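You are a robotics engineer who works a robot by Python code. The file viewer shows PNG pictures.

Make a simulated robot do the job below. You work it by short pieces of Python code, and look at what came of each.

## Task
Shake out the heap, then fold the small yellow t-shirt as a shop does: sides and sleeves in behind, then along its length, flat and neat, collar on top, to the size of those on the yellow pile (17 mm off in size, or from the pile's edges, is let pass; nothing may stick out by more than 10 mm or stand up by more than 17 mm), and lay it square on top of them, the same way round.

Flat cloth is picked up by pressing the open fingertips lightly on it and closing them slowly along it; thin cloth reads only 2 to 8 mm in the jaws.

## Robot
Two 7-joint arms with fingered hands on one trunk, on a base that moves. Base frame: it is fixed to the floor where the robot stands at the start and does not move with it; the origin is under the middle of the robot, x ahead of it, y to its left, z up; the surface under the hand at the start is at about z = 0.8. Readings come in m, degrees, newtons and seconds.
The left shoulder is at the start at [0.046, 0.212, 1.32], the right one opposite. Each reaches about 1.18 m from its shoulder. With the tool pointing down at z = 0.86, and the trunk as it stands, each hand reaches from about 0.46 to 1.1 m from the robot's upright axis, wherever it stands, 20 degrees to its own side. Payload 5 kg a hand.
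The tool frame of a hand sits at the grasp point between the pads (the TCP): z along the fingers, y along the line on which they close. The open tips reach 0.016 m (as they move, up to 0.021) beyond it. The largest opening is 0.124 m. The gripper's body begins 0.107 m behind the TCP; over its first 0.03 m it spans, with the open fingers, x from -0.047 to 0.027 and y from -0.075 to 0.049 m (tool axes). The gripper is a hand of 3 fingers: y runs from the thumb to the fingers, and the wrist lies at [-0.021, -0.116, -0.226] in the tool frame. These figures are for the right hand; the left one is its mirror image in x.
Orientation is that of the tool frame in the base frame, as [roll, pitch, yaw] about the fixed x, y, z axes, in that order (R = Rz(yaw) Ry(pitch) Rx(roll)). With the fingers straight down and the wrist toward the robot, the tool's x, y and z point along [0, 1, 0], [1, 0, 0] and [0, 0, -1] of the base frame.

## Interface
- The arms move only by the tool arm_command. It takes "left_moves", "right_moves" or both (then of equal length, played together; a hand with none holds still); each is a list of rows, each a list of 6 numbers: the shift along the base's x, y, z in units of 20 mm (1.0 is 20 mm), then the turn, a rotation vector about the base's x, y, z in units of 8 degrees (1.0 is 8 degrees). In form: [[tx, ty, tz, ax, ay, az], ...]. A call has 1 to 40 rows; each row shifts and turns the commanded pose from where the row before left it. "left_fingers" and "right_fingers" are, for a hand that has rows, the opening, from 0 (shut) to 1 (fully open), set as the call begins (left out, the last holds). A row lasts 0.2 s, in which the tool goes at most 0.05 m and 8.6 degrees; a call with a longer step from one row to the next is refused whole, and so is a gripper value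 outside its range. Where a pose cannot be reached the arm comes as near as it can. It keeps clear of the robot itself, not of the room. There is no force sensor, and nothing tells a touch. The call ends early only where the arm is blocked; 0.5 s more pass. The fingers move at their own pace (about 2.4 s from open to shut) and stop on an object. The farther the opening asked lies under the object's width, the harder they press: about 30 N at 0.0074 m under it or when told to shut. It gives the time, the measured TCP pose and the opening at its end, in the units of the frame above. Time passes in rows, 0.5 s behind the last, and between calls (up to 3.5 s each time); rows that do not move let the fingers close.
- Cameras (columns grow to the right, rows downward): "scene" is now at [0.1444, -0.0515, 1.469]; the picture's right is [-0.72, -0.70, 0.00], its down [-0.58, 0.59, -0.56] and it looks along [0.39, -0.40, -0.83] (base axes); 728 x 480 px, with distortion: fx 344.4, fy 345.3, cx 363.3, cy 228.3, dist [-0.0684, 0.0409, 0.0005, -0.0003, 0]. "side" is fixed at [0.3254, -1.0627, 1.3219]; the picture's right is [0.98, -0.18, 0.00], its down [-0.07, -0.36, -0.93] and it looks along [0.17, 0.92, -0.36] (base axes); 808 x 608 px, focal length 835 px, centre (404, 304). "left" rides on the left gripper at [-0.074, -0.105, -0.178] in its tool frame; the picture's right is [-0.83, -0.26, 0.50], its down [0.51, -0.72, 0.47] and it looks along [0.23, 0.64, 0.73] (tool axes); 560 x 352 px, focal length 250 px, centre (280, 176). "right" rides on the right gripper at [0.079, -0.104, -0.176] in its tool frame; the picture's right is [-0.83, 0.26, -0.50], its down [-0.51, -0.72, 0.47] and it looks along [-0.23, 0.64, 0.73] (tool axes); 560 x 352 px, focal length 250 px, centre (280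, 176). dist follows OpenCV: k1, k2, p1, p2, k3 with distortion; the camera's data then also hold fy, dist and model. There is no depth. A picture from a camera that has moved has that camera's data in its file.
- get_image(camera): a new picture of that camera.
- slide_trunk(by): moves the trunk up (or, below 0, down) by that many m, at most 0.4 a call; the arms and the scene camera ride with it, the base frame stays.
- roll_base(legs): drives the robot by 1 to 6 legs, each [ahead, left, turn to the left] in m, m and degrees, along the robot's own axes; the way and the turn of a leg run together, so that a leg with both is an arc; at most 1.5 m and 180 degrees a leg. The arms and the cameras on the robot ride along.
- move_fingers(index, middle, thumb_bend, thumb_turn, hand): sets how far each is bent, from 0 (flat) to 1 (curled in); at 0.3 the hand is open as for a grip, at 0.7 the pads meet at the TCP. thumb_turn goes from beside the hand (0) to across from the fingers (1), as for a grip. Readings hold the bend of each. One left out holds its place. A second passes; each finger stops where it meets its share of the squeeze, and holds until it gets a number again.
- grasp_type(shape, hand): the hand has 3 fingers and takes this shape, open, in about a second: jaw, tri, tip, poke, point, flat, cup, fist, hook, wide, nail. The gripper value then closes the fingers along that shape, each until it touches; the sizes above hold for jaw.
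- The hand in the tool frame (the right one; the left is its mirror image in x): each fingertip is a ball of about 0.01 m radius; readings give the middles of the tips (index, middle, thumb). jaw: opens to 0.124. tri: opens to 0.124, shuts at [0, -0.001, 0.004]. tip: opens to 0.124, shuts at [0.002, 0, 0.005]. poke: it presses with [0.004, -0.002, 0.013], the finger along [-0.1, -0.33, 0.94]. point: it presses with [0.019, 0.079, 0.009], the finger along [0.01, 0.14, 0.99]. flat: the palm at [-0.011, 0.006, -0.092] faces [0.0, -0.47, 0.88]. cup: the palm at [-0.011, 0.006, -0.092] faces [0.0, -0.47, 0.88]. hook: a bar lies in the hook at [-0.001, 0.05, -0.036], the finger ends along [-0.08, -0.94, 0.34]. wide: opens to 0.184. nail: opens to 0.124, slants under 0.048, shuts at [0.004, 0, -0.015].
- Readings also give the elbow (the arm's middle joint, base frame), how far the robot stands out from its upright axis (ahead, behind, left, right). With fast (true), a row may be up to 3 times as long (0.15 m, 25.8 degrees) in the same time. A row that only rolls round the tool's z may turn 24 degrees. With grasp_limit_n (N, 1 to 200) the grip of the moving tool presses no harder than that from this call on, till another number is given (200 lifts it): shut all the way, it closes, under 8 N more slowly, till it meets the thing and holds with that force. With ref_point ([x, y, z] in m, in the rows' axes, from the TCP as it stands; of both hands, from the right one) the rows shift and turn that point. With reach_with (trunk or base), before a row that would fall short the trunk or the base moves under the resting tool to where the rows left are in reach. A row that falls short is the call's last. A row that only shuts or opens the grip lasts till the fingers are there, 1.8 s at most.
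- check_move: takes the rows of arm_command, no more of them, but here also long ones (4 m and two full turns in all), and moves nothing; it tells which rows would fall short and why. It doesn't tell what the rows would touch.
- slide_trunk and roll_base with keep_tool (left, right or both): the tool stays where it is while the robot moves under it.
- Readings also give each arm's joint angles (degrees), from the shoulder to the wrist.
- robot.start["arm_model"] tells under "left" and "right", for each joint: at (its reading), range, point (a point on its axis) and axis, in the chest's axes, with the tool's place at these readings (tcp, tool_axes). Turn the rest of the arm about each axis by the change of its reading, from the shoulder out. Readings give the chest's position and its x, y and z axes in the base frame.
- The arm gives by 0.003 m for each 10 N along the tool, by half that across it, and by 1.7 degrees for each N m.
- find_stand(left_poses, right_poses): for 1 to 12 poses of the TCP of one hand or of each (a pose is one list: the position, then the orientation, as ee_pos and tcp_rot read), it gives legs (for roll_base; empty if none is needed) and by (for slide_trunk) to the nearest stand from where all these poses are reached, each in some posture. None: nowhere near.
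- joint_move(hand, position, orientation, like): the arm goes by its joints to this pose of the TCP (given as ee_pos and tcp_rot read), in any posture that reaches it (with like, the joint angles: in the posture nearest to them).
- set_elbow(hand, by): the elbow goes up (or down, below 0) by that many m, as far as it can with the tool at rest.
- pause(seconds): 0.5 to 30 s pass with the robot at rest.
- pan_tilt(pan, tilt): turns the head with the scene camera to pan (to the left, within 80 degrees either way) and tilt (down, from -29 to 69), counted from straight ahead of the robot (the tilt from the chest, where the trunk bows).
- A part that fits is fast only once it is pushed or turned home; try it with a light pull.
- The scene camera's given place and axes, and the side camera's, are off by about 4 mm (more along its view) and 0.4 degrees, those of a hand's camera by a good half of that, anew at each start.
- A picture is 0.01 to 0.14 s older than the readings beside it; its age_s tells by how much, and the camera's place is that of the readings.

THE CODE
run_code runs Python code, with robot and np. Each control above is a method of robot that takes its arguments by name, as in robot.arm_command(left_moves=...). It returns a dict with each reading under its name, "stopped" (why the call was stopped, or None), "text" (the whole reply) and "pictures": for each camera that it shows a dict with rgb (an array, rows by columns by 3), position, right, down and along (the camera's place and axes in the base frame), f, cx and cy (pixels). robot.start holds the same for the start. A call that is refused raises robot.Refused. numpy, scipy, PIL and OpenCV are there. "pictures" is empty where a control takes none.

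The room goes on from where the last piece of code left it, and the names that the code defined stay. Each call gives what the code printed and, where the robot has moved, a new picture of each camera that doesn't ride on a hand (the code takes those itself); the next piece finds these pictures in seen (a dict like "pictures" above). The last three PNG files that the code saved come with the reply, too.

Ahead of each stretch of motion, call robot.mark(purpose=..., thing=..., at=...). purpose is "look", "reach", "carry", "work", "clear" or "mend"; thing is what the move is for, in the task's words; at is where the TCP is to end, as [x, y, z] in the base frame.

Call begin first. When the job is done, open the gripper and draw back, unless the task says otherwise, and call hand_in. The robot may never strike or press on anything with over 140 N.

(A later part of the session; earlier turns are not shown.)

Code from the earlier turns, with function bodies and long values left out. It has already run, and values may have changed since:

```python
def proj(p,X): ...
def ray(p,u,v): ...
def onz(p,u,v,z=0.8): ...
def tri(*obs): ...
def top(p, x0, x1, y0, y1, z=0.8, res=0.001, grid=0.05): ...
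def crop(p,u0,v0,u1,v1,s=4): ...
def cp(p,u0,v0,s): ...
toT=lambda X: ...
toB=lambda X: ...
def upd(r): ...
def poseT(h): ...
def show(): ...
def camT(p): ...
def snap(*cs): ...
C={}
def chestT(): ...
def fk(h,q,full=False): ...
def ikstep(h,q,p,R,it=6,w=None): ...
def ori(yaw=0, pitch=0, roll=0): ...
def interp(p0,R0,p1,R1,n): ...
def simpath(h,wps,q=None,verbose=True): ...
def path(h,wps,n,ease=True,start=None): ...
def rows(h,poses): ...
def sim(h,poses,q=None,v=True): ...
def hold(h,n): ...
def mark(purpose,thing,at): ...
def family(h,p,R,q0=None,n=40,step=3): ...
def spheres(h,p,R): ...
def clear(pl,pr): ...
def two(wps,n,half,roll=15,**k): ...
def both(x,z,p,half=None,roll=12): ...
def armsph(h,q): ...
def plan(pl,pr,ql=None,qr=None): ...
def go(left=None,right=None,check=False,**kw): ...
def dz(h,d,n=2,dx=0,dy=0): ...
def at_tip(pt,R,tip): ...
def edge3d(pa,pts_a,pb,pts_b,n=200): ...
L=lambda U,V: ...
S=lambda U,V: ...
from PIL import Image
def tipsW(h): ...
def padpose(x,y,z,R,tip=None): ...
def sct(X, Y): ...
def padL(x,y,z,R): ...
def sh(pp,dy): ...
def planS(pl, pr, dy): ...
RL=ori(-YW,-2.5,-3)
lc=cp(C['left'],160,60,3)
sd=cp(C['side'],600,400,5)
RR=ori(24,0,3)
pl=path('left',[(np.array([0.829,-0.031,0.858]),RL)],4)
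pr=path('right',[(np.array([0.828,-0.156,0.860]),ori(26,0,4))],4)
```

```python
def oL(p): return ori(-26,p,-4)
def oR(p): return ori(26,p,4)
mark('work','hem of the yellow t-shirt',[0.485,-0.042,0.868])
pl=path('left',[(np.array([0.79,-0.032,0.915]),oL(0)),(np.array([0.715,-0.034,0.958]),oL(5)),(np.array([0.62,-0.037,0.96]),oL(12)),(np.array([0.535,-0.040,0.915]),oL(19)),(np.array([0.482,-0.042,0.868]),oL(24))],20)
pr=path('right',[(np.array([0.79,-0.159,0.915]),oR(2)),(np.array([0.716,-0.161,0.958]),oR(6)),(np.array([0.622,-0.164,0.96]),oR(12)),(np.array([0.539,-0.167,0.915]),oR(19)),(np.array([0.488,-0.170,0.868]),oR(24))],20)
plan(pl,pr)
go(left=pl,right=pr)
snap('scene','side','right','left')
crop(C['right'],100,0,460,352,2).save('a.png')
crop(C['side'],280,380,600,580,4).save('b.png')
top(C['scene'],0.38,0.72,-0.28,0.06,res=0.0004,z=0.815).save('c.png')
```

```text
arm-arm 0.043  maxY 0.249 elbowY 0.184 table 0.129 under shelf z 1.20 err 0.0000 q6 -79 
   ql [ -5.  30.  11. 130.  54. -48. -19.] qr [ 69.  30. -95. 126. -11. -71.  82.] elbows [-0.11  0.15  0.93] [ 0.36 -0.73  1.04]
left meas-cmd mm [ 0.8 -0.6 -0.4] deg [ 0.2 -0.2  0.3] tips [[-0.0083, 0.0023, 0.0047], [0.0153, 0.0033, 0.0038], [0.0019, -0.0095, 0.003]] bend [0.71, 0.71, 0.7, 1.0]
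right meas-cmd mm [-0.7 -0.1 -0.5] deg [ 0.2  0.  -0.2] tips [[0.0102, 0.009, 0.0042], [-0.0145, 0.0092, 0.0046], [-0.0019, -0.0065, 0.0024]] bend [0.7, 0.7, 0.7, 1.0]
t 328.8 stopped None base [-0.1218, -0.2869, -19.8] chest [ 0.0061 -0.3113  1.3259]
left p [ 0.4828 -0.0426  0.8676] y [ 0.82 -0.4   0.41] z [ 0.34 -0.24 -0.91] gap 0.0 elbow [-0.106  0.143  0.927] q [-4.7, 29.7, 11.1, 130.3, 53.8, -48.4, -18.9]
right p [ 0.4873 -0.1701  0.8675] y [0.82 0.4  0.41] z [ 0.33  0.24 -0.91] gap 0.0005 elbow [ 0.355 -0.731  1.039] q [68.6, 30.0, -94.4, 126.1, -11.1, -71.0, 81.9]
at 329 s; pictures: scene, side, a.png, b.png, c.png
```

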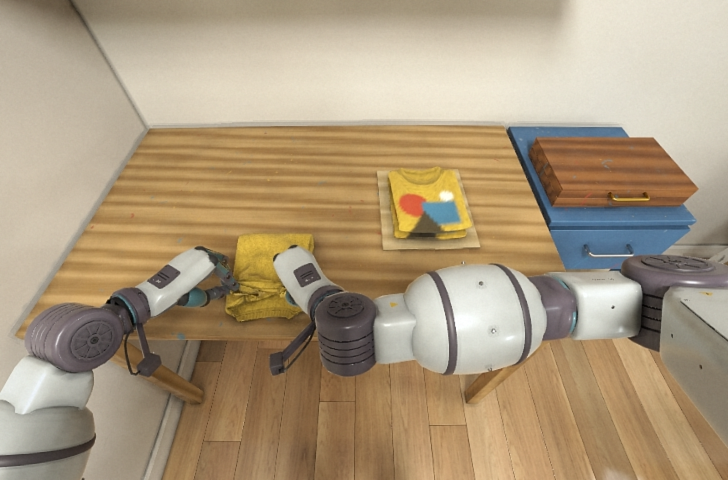

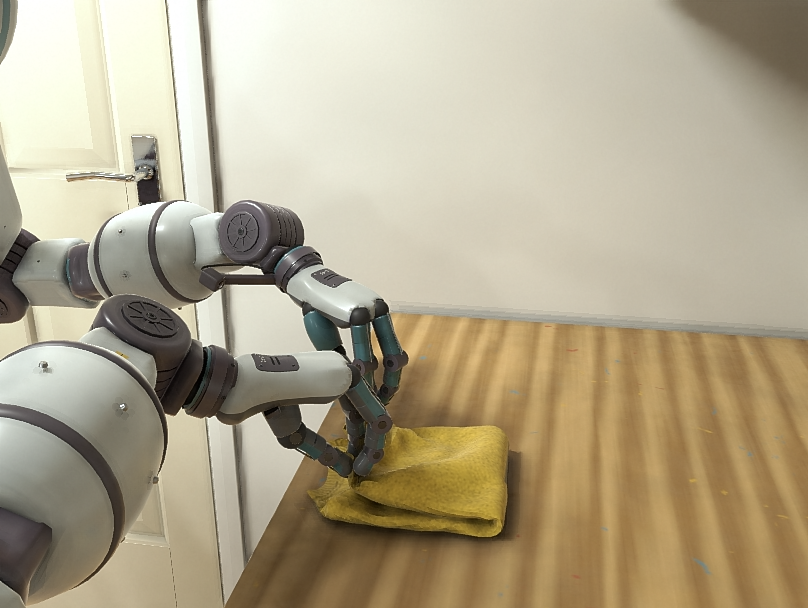

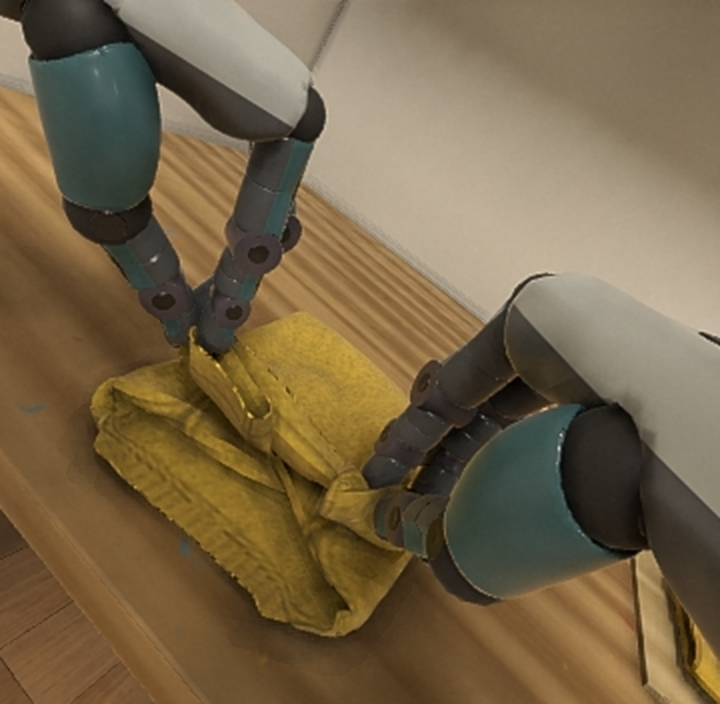

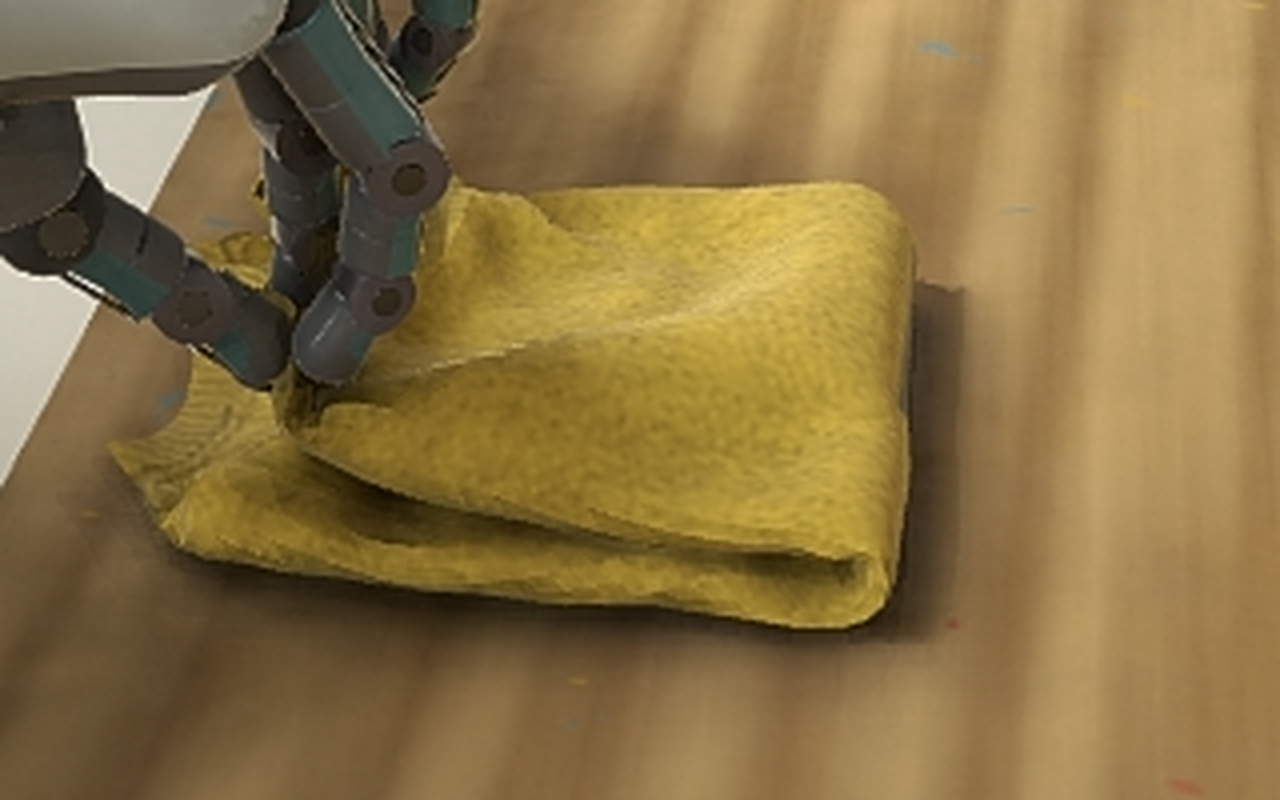

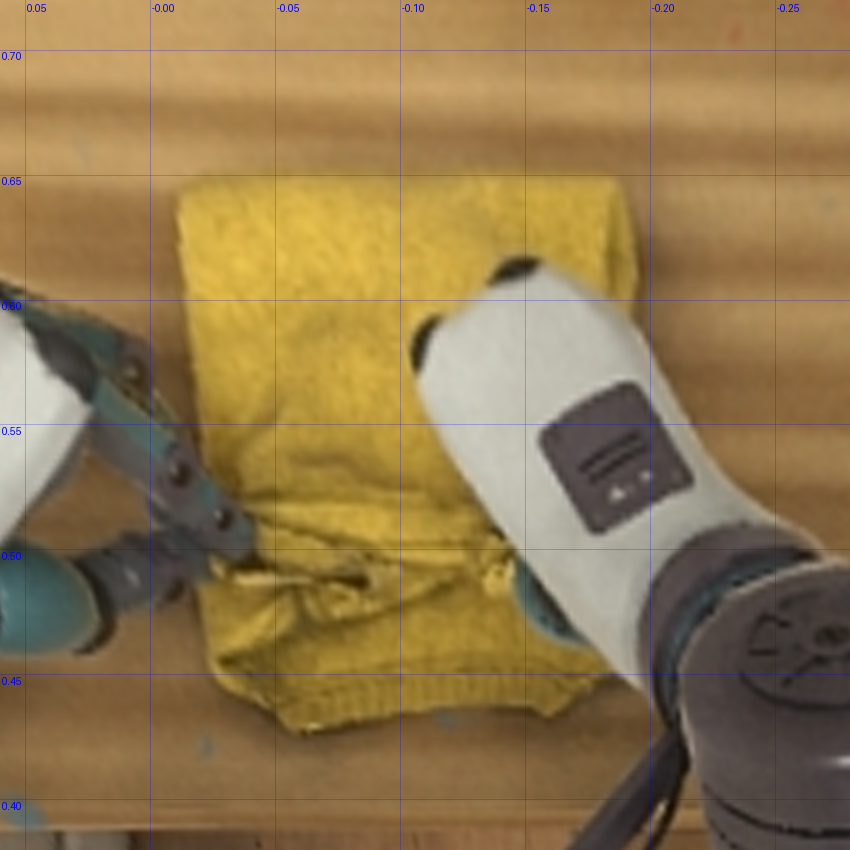

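```python
snap('scene','side','left','right')
show()
import inspect
```

```text
t 328.8 stopped None base [-0.1218, -0.2869, -19.8] chest [ 0.0061 -0.3113  1.3259]
left p [ 0.4828 -0.0426  0.8676] y [ 0.82 -0.4   0.41] z [ 0.34 -0.24 -0.91] gap 0.0 elbow [-0.106  0.143  0.927] q [-4.7, 29.7, 11.1, 130.3, 53.8, -48.4, -18.9]
right p [ 0.4873 -0.1701  0.8675] y [0.82 0.4  0.41] z [ 0.33  0.24 -0.91] gap 0.0005 elbow [ 0.355 -0.731  1.039] q [68.6, 30.0, -94.4, 126.1, -11.1, -71.0, 81.9]
at 329 s; pictures: none, as the robot has not moved
```

```python
top(C['scene'],0.38,0.72,-0.27,0.05,0.82,0.0004).save('a.png')
crop(C['side'],280,340,600,580,3).save('b.png')
I=Image.new('RGB',(1120,1408))
I.paste(crop(C['left'],0,0,560,352,2),(0,0)); I.paste(crop(C['right'],0,0,560,352,2),(0,704)); I.save('c.png')
print(tipsW('left'),tipsW('right'))
```

```text
[[ 0.4825 -0.052   0.8648]
 [ 0.4938 -0.0312  0.8646]
 [ 0.4768 -0.0378  0.8609]] [[ 0.4915 -0.1565  0.868 ]
 [ 0.5031 -0.1782  0.8661]
 [ 0.4836 -0.1738  0.8625]]
at 329 s; pictures: a.png, b.png, c.png
```

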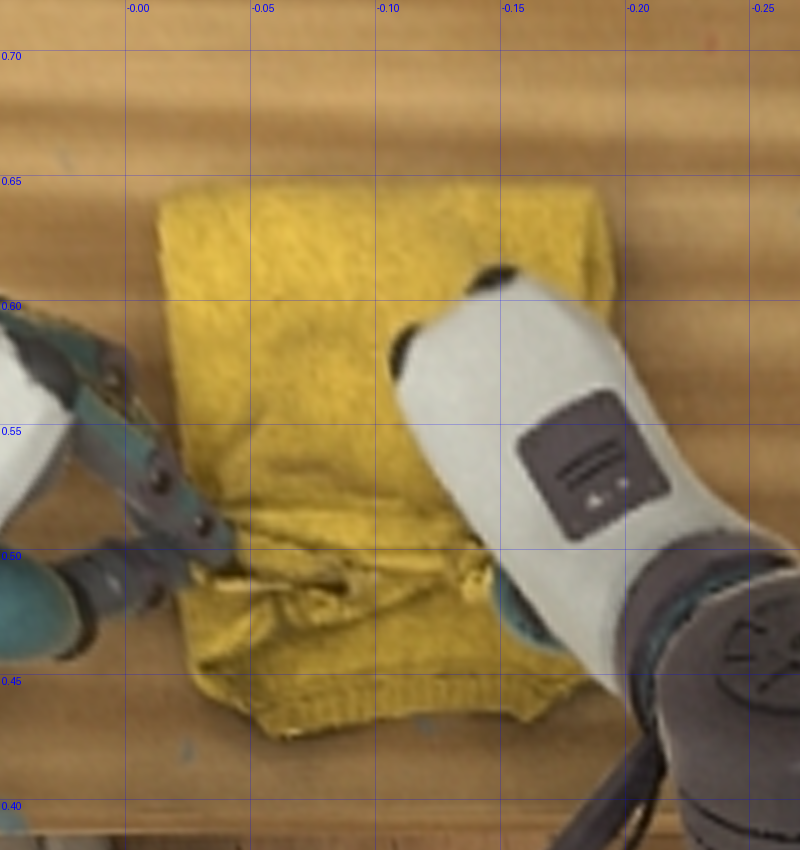

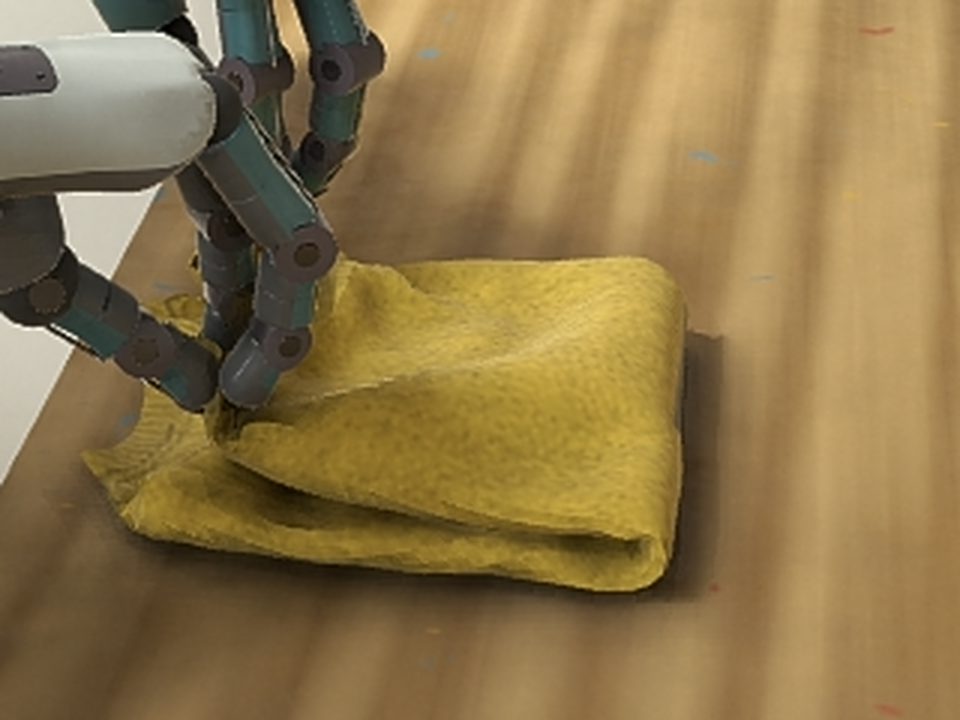

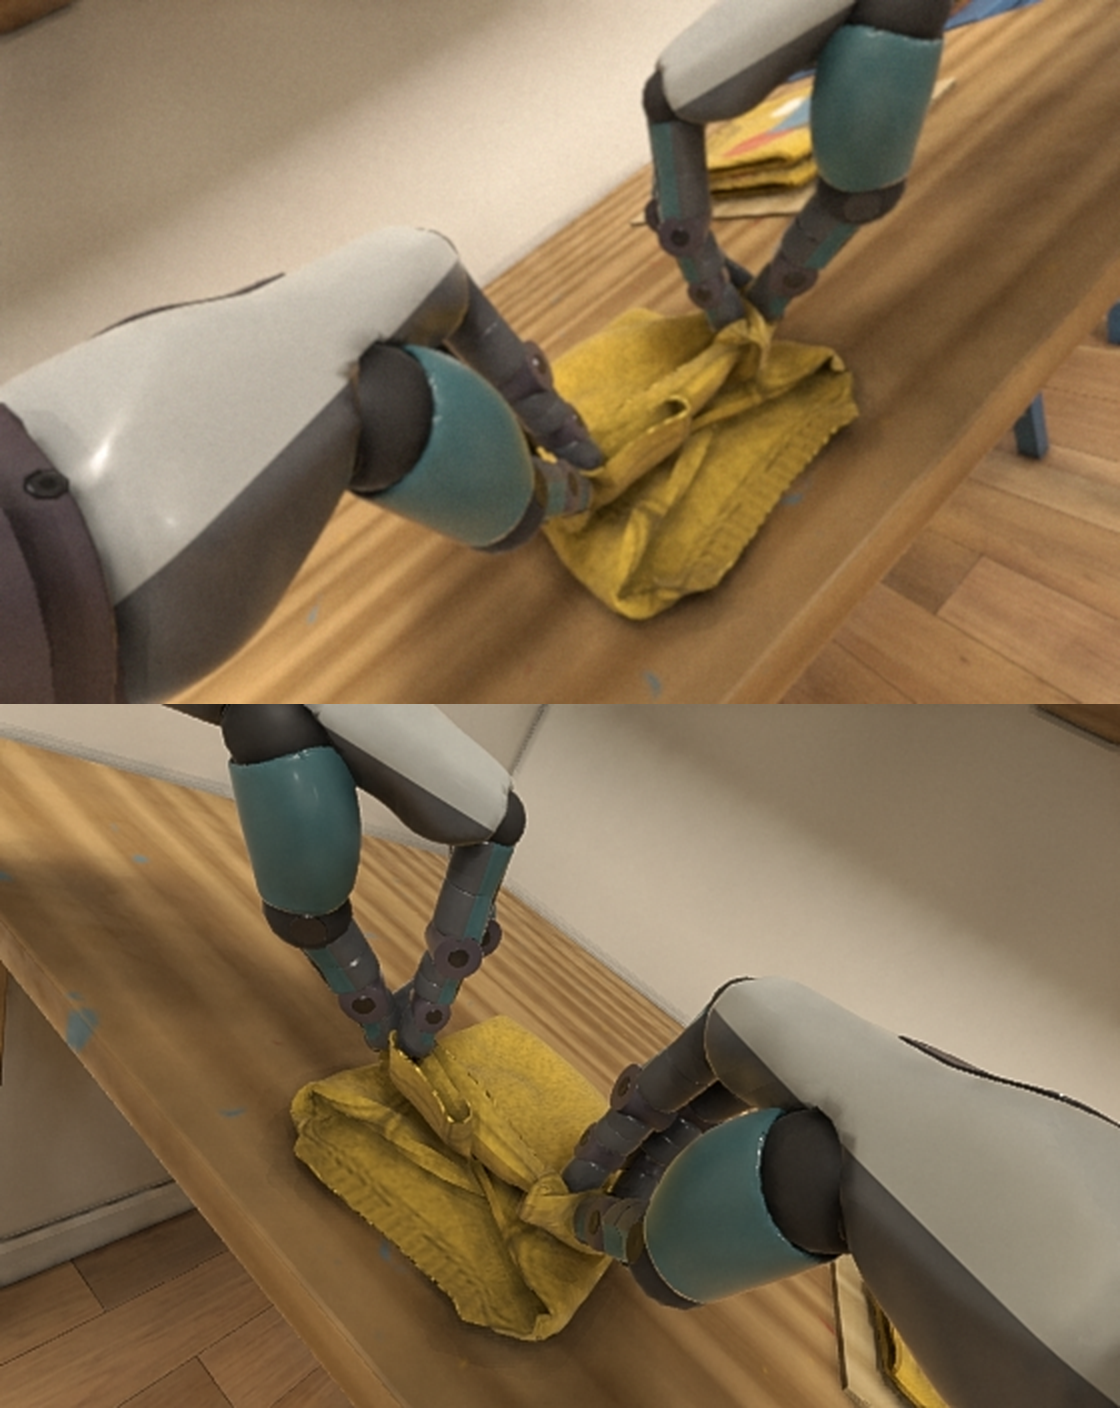

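```python
for p in (24,32,40,48):
    pl=path('left',[((0.464,-0.043,0.840),oL(p))],6); pr=path('right',[((0.470,-0.171,0.840),oR(p))],6)
    print(p); plan(pl,pr)
print(robot.start['arm_model']['left'])
```

```text
24
arm-arm 0.072  maxY 0.210 elbowY 0.145 table 0.101 under shelf z 0.00 err 0.0000 q6 -71 
   ql [ -8.  29.  11. 129.  55. -45. -23.] qr [ 66.  30. -96. 125. -15. -70.  83.] elbows [-0.13  0.14  0.93] [ 0.34 -0.73  1.02]
32
arm-arm 0.073  maxY 0.209 elbowY 0.144 table 0.091 under shelf z 0.00 err 0.0000 q6 -71 
   ql [-12.  29.  11. 127.  65. -34. -33.] qr [ 63.  31. -97. 124. -28. -68.  87.] elbows [-0.15  0.14  0.94] [ 0.32 -0.74  1.01]
40
arm-arm 0.074  maxY 0.218 elbowY 0.153 table 0.079 under shelf z 0.00 err 0.0000 q6 -70 
   ql [-14.  31.   9. 124.  84. -23. -52.] qr [ 60.  32. -98. 122. -41. -66.  92.] elbows [-0.17  0.15  0.96] [ 0.3  -0.74  1.  ]
48
arm-arm 0.075  maxY 0.222 elbowY 0.157 table 0.067 under shelf z 0.00 err 0.0000 q6 -70 
   ql [-14.  25.  11. 121. 107. -26. -78.] qr [ 57.  32. -99. 120. -54. -65.  98.] elbows [-0.18  0.11  0.94] [ 0.28 -0.75  0.98]
{'at': [70.2, -1.77, -36.04, 102.1, 7.79, -115.02, 38.76], 'range': [[-66.0, 170.0], [-23.0, 147.0], [-147.0, 147.0], [2.0, 144.0], [-164.0, 164.0], [-115.0, 115.0], [-172.0, 172.0]], 'point': [[0.02, 0.1279, 0.0], [0.02, 0.2117, 0.0], [0.155, 0.2073, -0.0486], [0.4791, 0.1758, -0.1344], [0.5217, 0.09, -0.0246], [0.5379, -0.0808, 0.2219], [0.5832, -0.0806, 0.1908]], 'axis': [[0.0, -1.0, 0.0], [0.3388, 0.0, 0.9409], [-0.9404, 0.0309, 0.3386], [-0.2228, -0.8082, -0.5451], [-0.0539, 0.5685, -0.8209], [-0.3527, -0.78, -0.517], [-0.8238, -0.0033, 0.5669]], 'slides': [False, False, False, False, False, False, False], 'tcp': [0.7192, -0.1013, 0.0447], 'tool_axes': [[-0.0029, 1.0, 0.0016], [0.9485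, 0.0023, 0.3167], [0.3167, 0.0025, -0.9485]]}
at 329 s; pictures: none, as the robot has not moved
```

```python
mark('work','small yellow t-shirt',(0.467,-0.171,0.842))
pl=path('left',[((0.460,-0.042,0.842),oL(38))],7); pr=path('right',[((0.467,-0.171,0.842),oR(38))],7)
r=go(left=pl,right=pr)
snap('scene','side','left','right')
def views(x0=0.38,x1=0.72,y0=-0.27,y1=0.05,z=0.82,sc=(280,340,600,580)):
    top(C['scene'],x0,x1,y0,y1,z,0.0004).save('a.png')
    crop(C['side'],*sc,3).save('b.png')
    I=Image.new('RGB',(1120,1408))
    I.paste(crop(C['left'],0,0,560,352,2),(0,0)); I.paste(crop(C['right'],0,0,560,352,2),(0,704)); I.save('c.png')
views()
print(tipsW('left'),tipsW('right'))
```

```text
left meas-cmd mm [ 1.1 -0.2 -1.2] deg [ 0.3 -0.2  0.2] tips [[-0.0083, 0.0023, 0.0047], [0.0153, 0.0033, 0.0038], [0.0019, -0.0095, 0.003]] bend [0.71, 0.71, 0.7, 1.0]
right meas-cmd mm [-0.1  0.7 -0.9] deg [-0.1  0.1  0. ] tips [[0.0102, 0.009, 0.0042], [-0.0145, 0.0092, 0.0046], [-0.0019, -0.0065, 0.0024]] bend [0.7, 0.7, 0.7, 1.0]
t 331.0 stopped None base [-0.1218, -0.2869, -19.8] chest [ 0.0063 -0.311   1.3264]
left p [ 0.4611 -0.0422  0.8408] y [ 0.71 -0.35  0.62] z [ 0.53 -0.33 -0.79] gap 0.0 elbow [-0.167  0.152  0.96 ] q [-14.6, 31.0, 9.7, 125.5, 78.0, -25.1, -46.0]
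right p [ 0.4669 -0.1703  0.8411] y [0.71 0.35 0.61] z [ 0.52  0.33 -0.79] gap 0.0005 elbow [ 0.307 -0.743  0.999] q [60.5, 31.6, -98.3, 123.4, -37.6, -67.2, 90.2]
[[ 0.4612 -0.0518  0.8389]
 [ 0.4726 -0.0311  0.8391]
 [ 0.4568 -0.0382  0.8325]] [[ 0.4706 -0.1568  0.8439]
 [ 0.4827 -0.1783  0.8423]
 [ 0.4644 -0.1734  0.8351]]
at 331 s; pictures: scene, side, a.png, b.png, c.png
```

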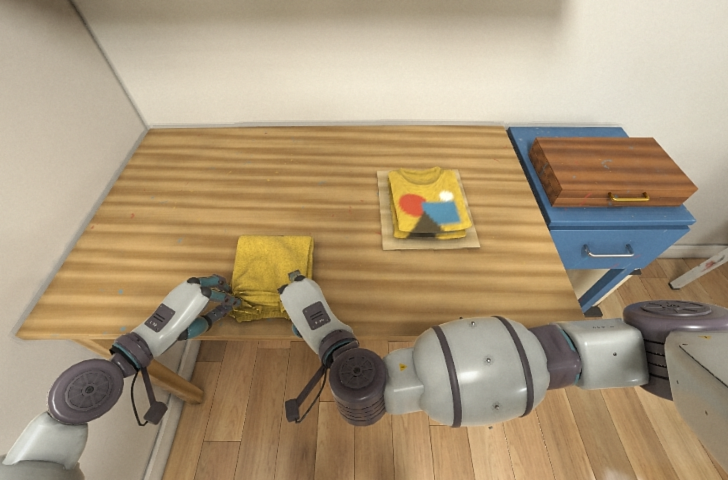

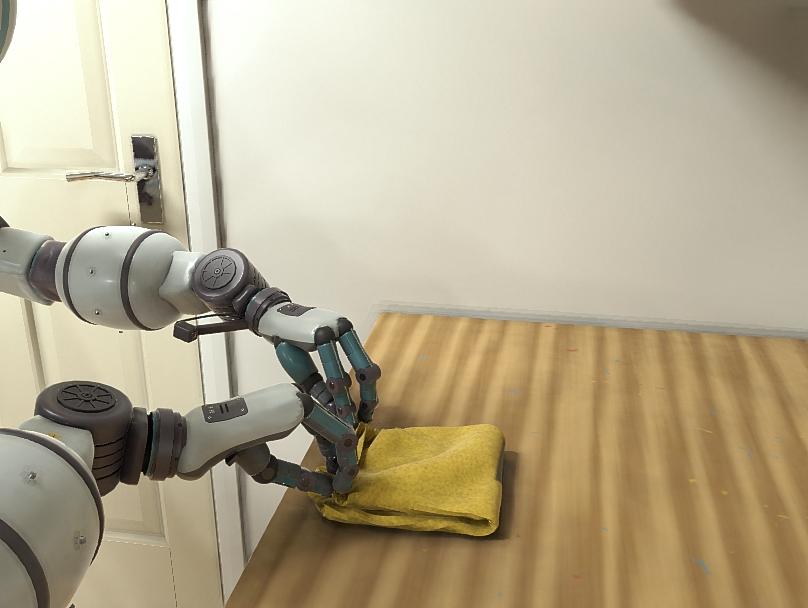

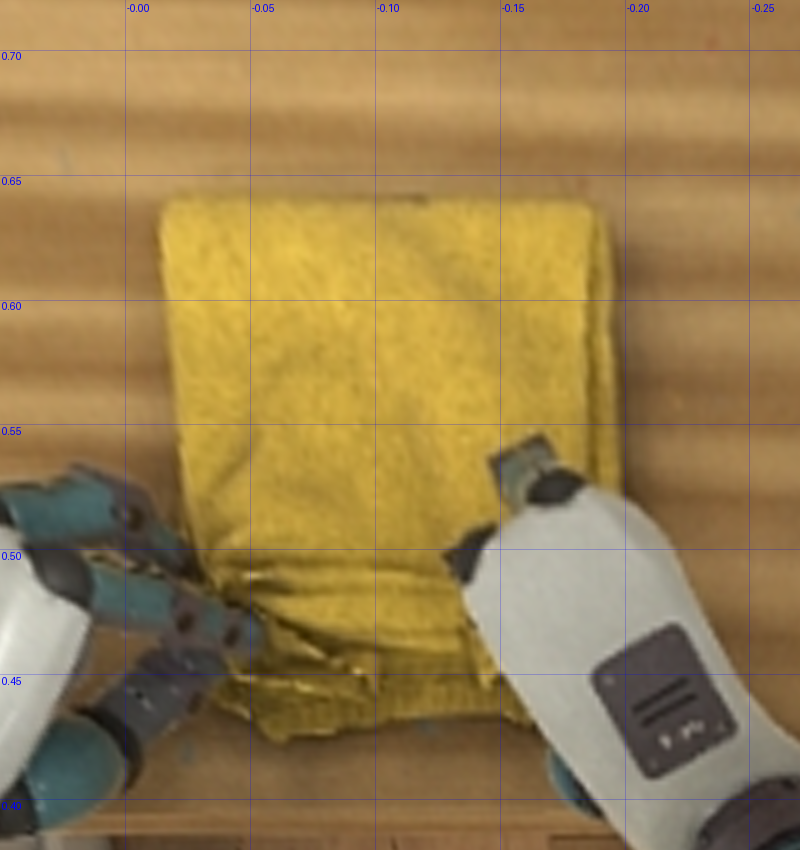

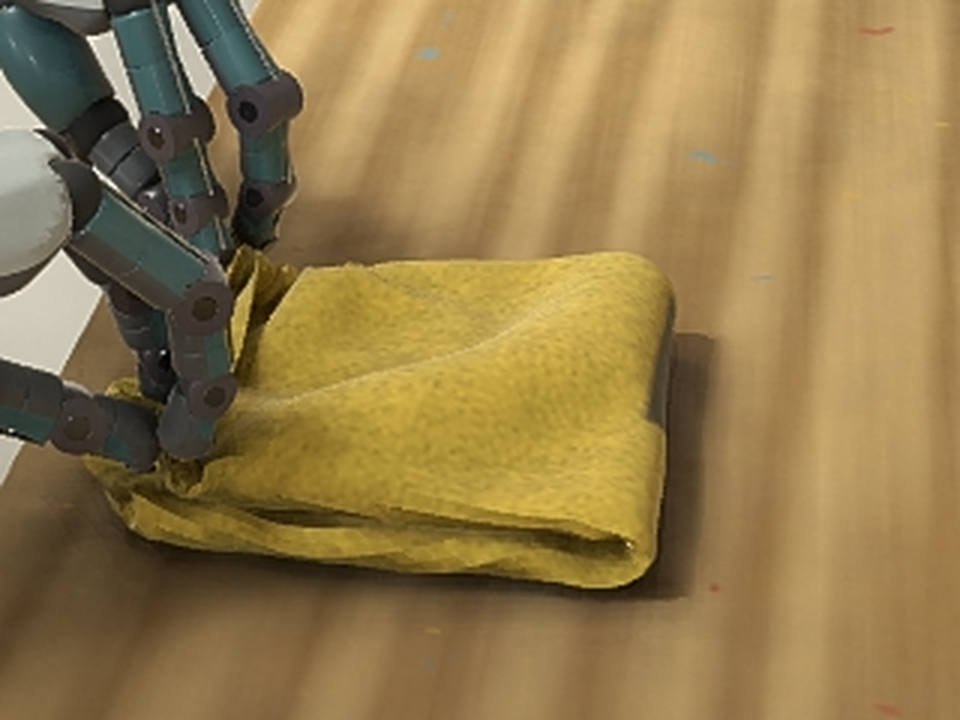

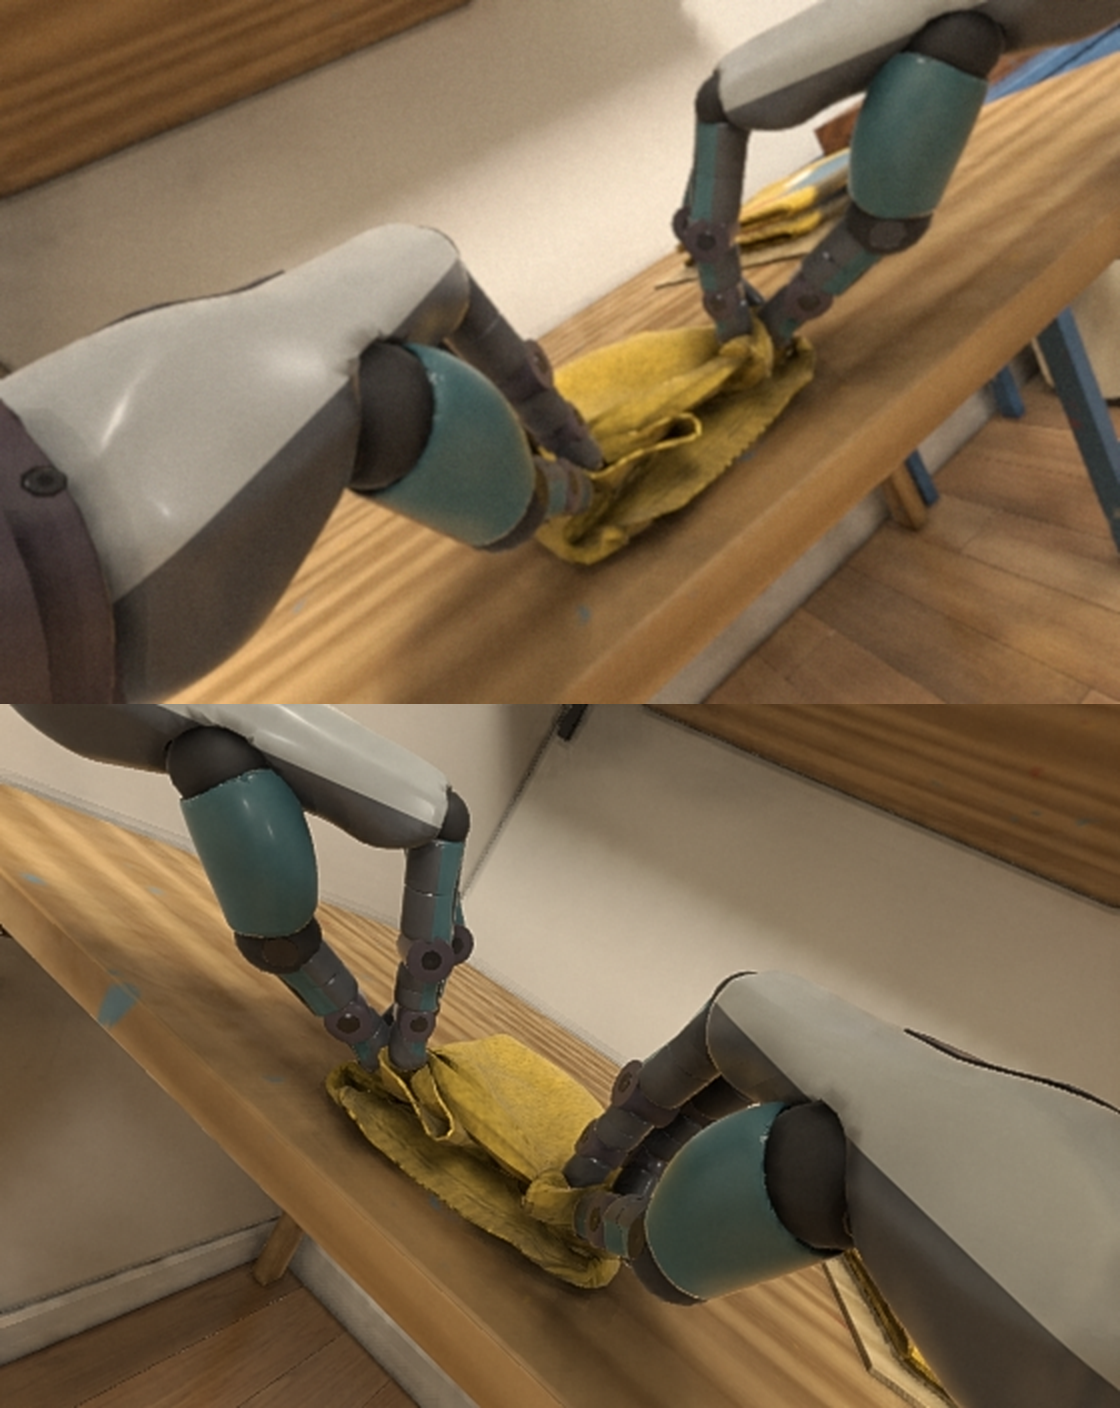

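```python
mark('clear','small yellow t-shirt',(0.41,-0.20,0.90))
pl=dz('left',0.003,3); pr=dz('right',0.003,3)
pl+=path('left',[((0.440,-0.038,0.846),oL(36)),((0.415,-0.025,0.862),oL(33)),((0.405,-0.0,0.905),oL(28))],9,start=pl[-1])
pr+=path('right',[((0.445,-0.175,0.846),oR(36)),((0.420,-0.187,0.862),oR(33)),((0.41,-0.215,0.905),oR(28))],9,start=pr[-1])
plan(pl,pr)
r=go(left=pl,right=pr,lf=0.19,rf=0.19)
snap('scene','side','left','right'); views()
```

```text
arm-arm 0.079  maxY 0.250 elbowY 0.185 table 0.085 under shelf z 0.00 err 0.0000 q6 -77 
   ql [-22.  35.  23. 136.  69. -38. -27.] qr [ 64.  36. -97. 139. -22. -77.  81.] elbows [-0.2   0.19  1.01] [ 0.31 -0.78  1.03]
left meas-cmd mm [ 1.3 -0.7 -1.8] deg [ 0.2 -0.1  0.3] tips [[-0.0084, 0.0211, 0.0044], [0.0152, 0.0216, 0.0057], [-0.0007, -0.023, 0.0042]] bend [0.63, 0.62, 0.62, 1.0]
right meas-cmd mm [ 0.3  0.8 -1.4] deg [ 0.2  0.2 -0.3] tips [[0.0082, 0.0225, 0.0045], [-0.0158, 0.022, 0.0052], [-0.0007, -0.0232, 0.0024]] bend [0.62, 0.62, 0.62, 1.0]
t 334.0 stopped None base [-0.1218, -0.2869, -19.8] chest [ 0.0064 -0.311   1.3263]
left p [ 0.4063 -0.0007  0.9032] y [ 0.79 -0.38  0.47] z [ 0.39 -0.26 -0.88] gap 0.0247 elbow [-0.202  0.181  1.004] q [-22.0, 34.2, 23.0, 136.4, 68.3, -38.4, -26.5]
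right p [ 0.4103 -0.2142  0.9036] y [0.8  0.38 0.47] z [ 0.39  0.27 -0.88] gap 0.026 elbow [ 0.312 -0.775  1.029] q [63.7, 36.0, -96.9, 138.7, -21.7, -77.2, 81.5]
at 334 s; pictures: scene, side, a.png, b.png, c.png
```

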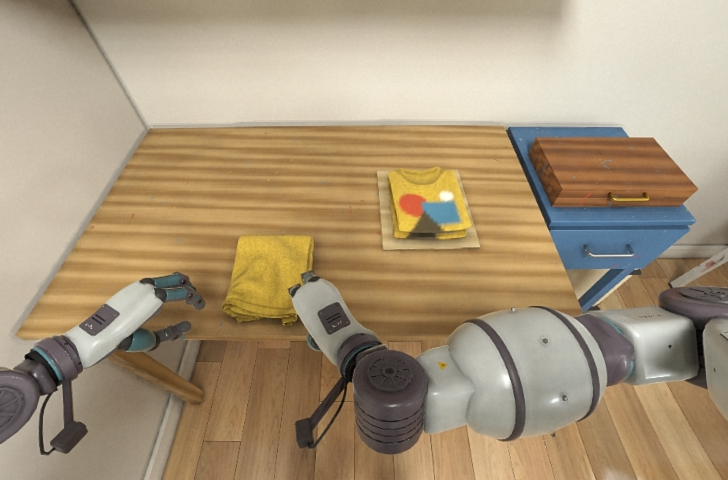

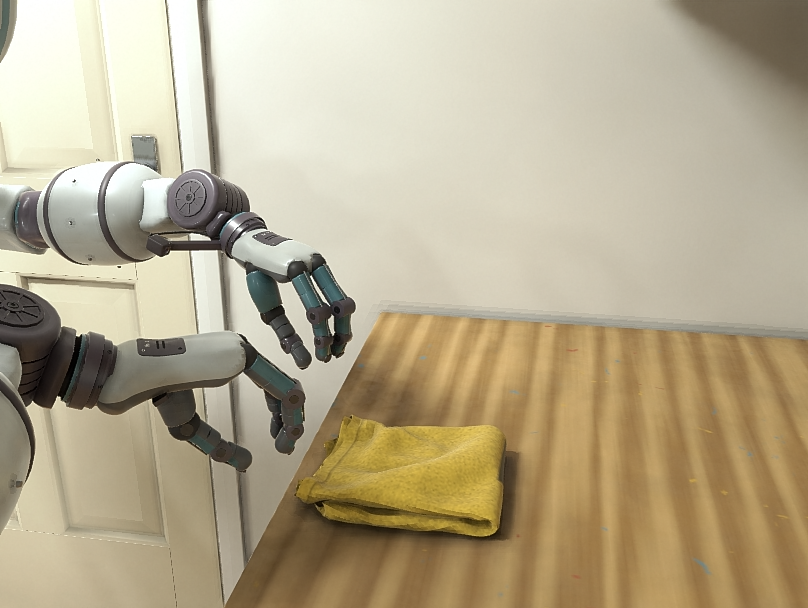

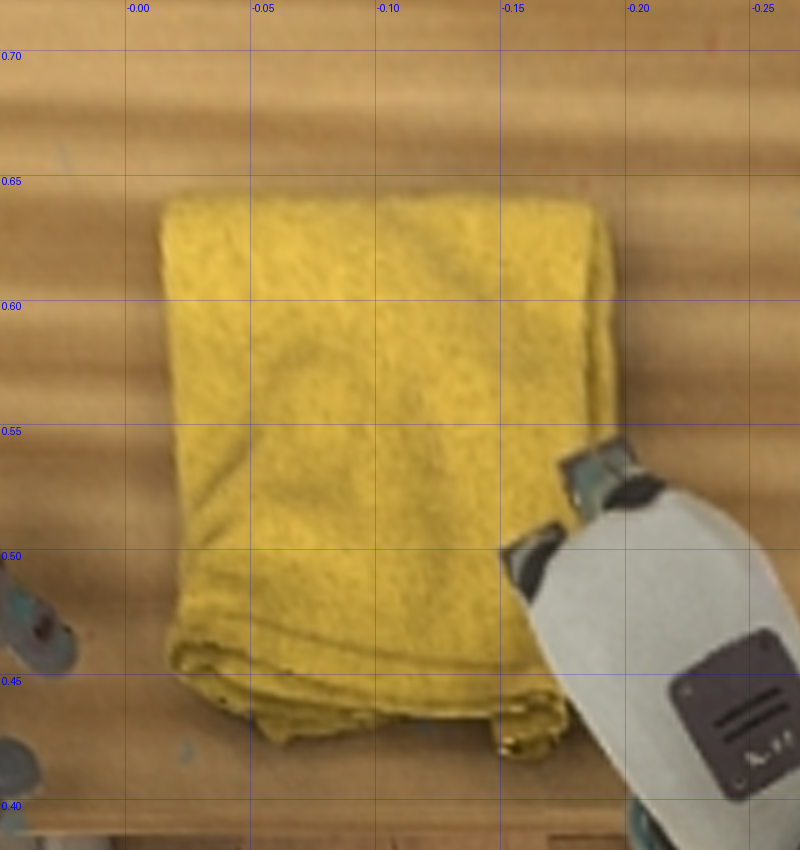

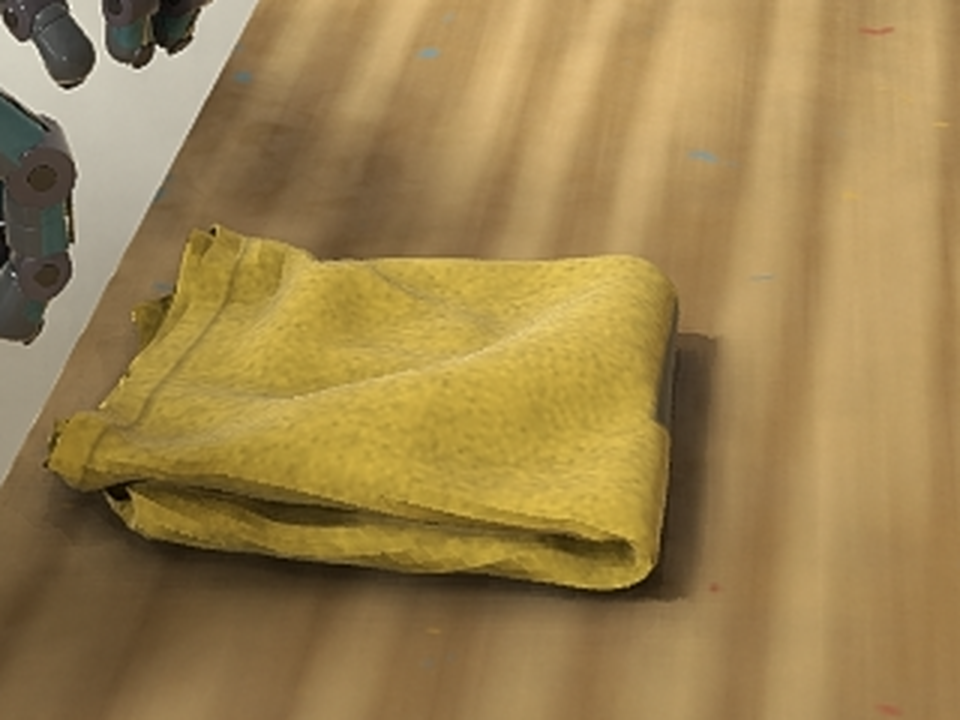

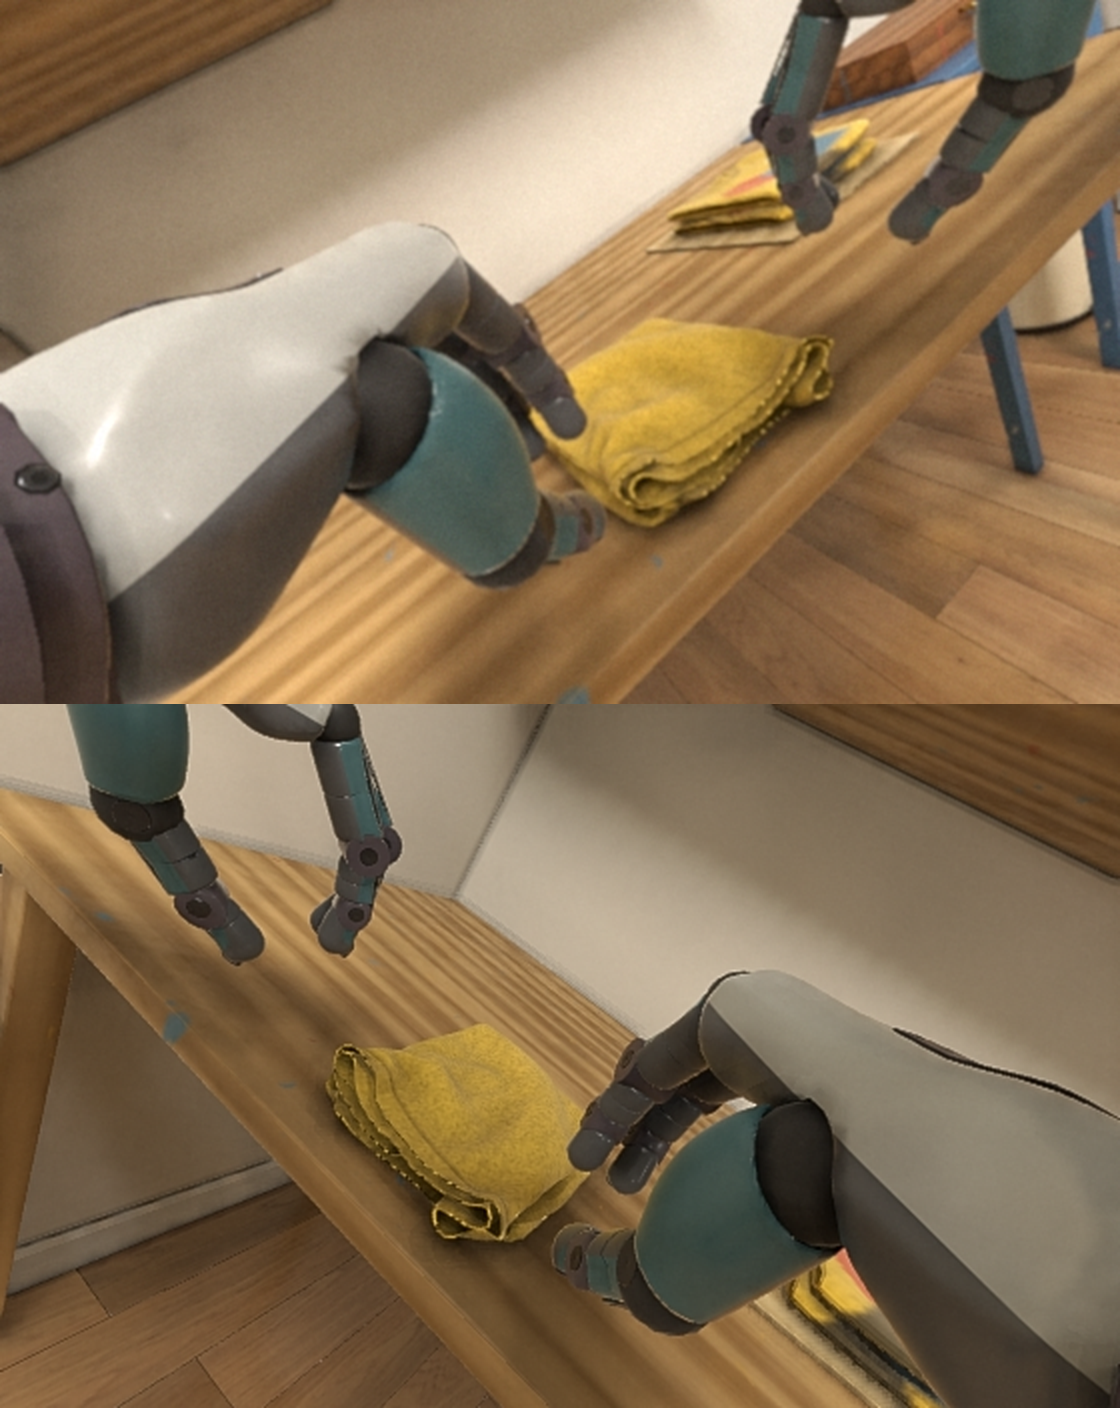

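```python
crop(C['left'],260,140,440,280,6).save('a.png')
crop(C['right'],150,150,310,290,7).save('b.png')
crop(C['scene'],205,225,335,335,8).save('c.png')
```

```text
at 334 s; pictures: a.png, b.png, c.png
```

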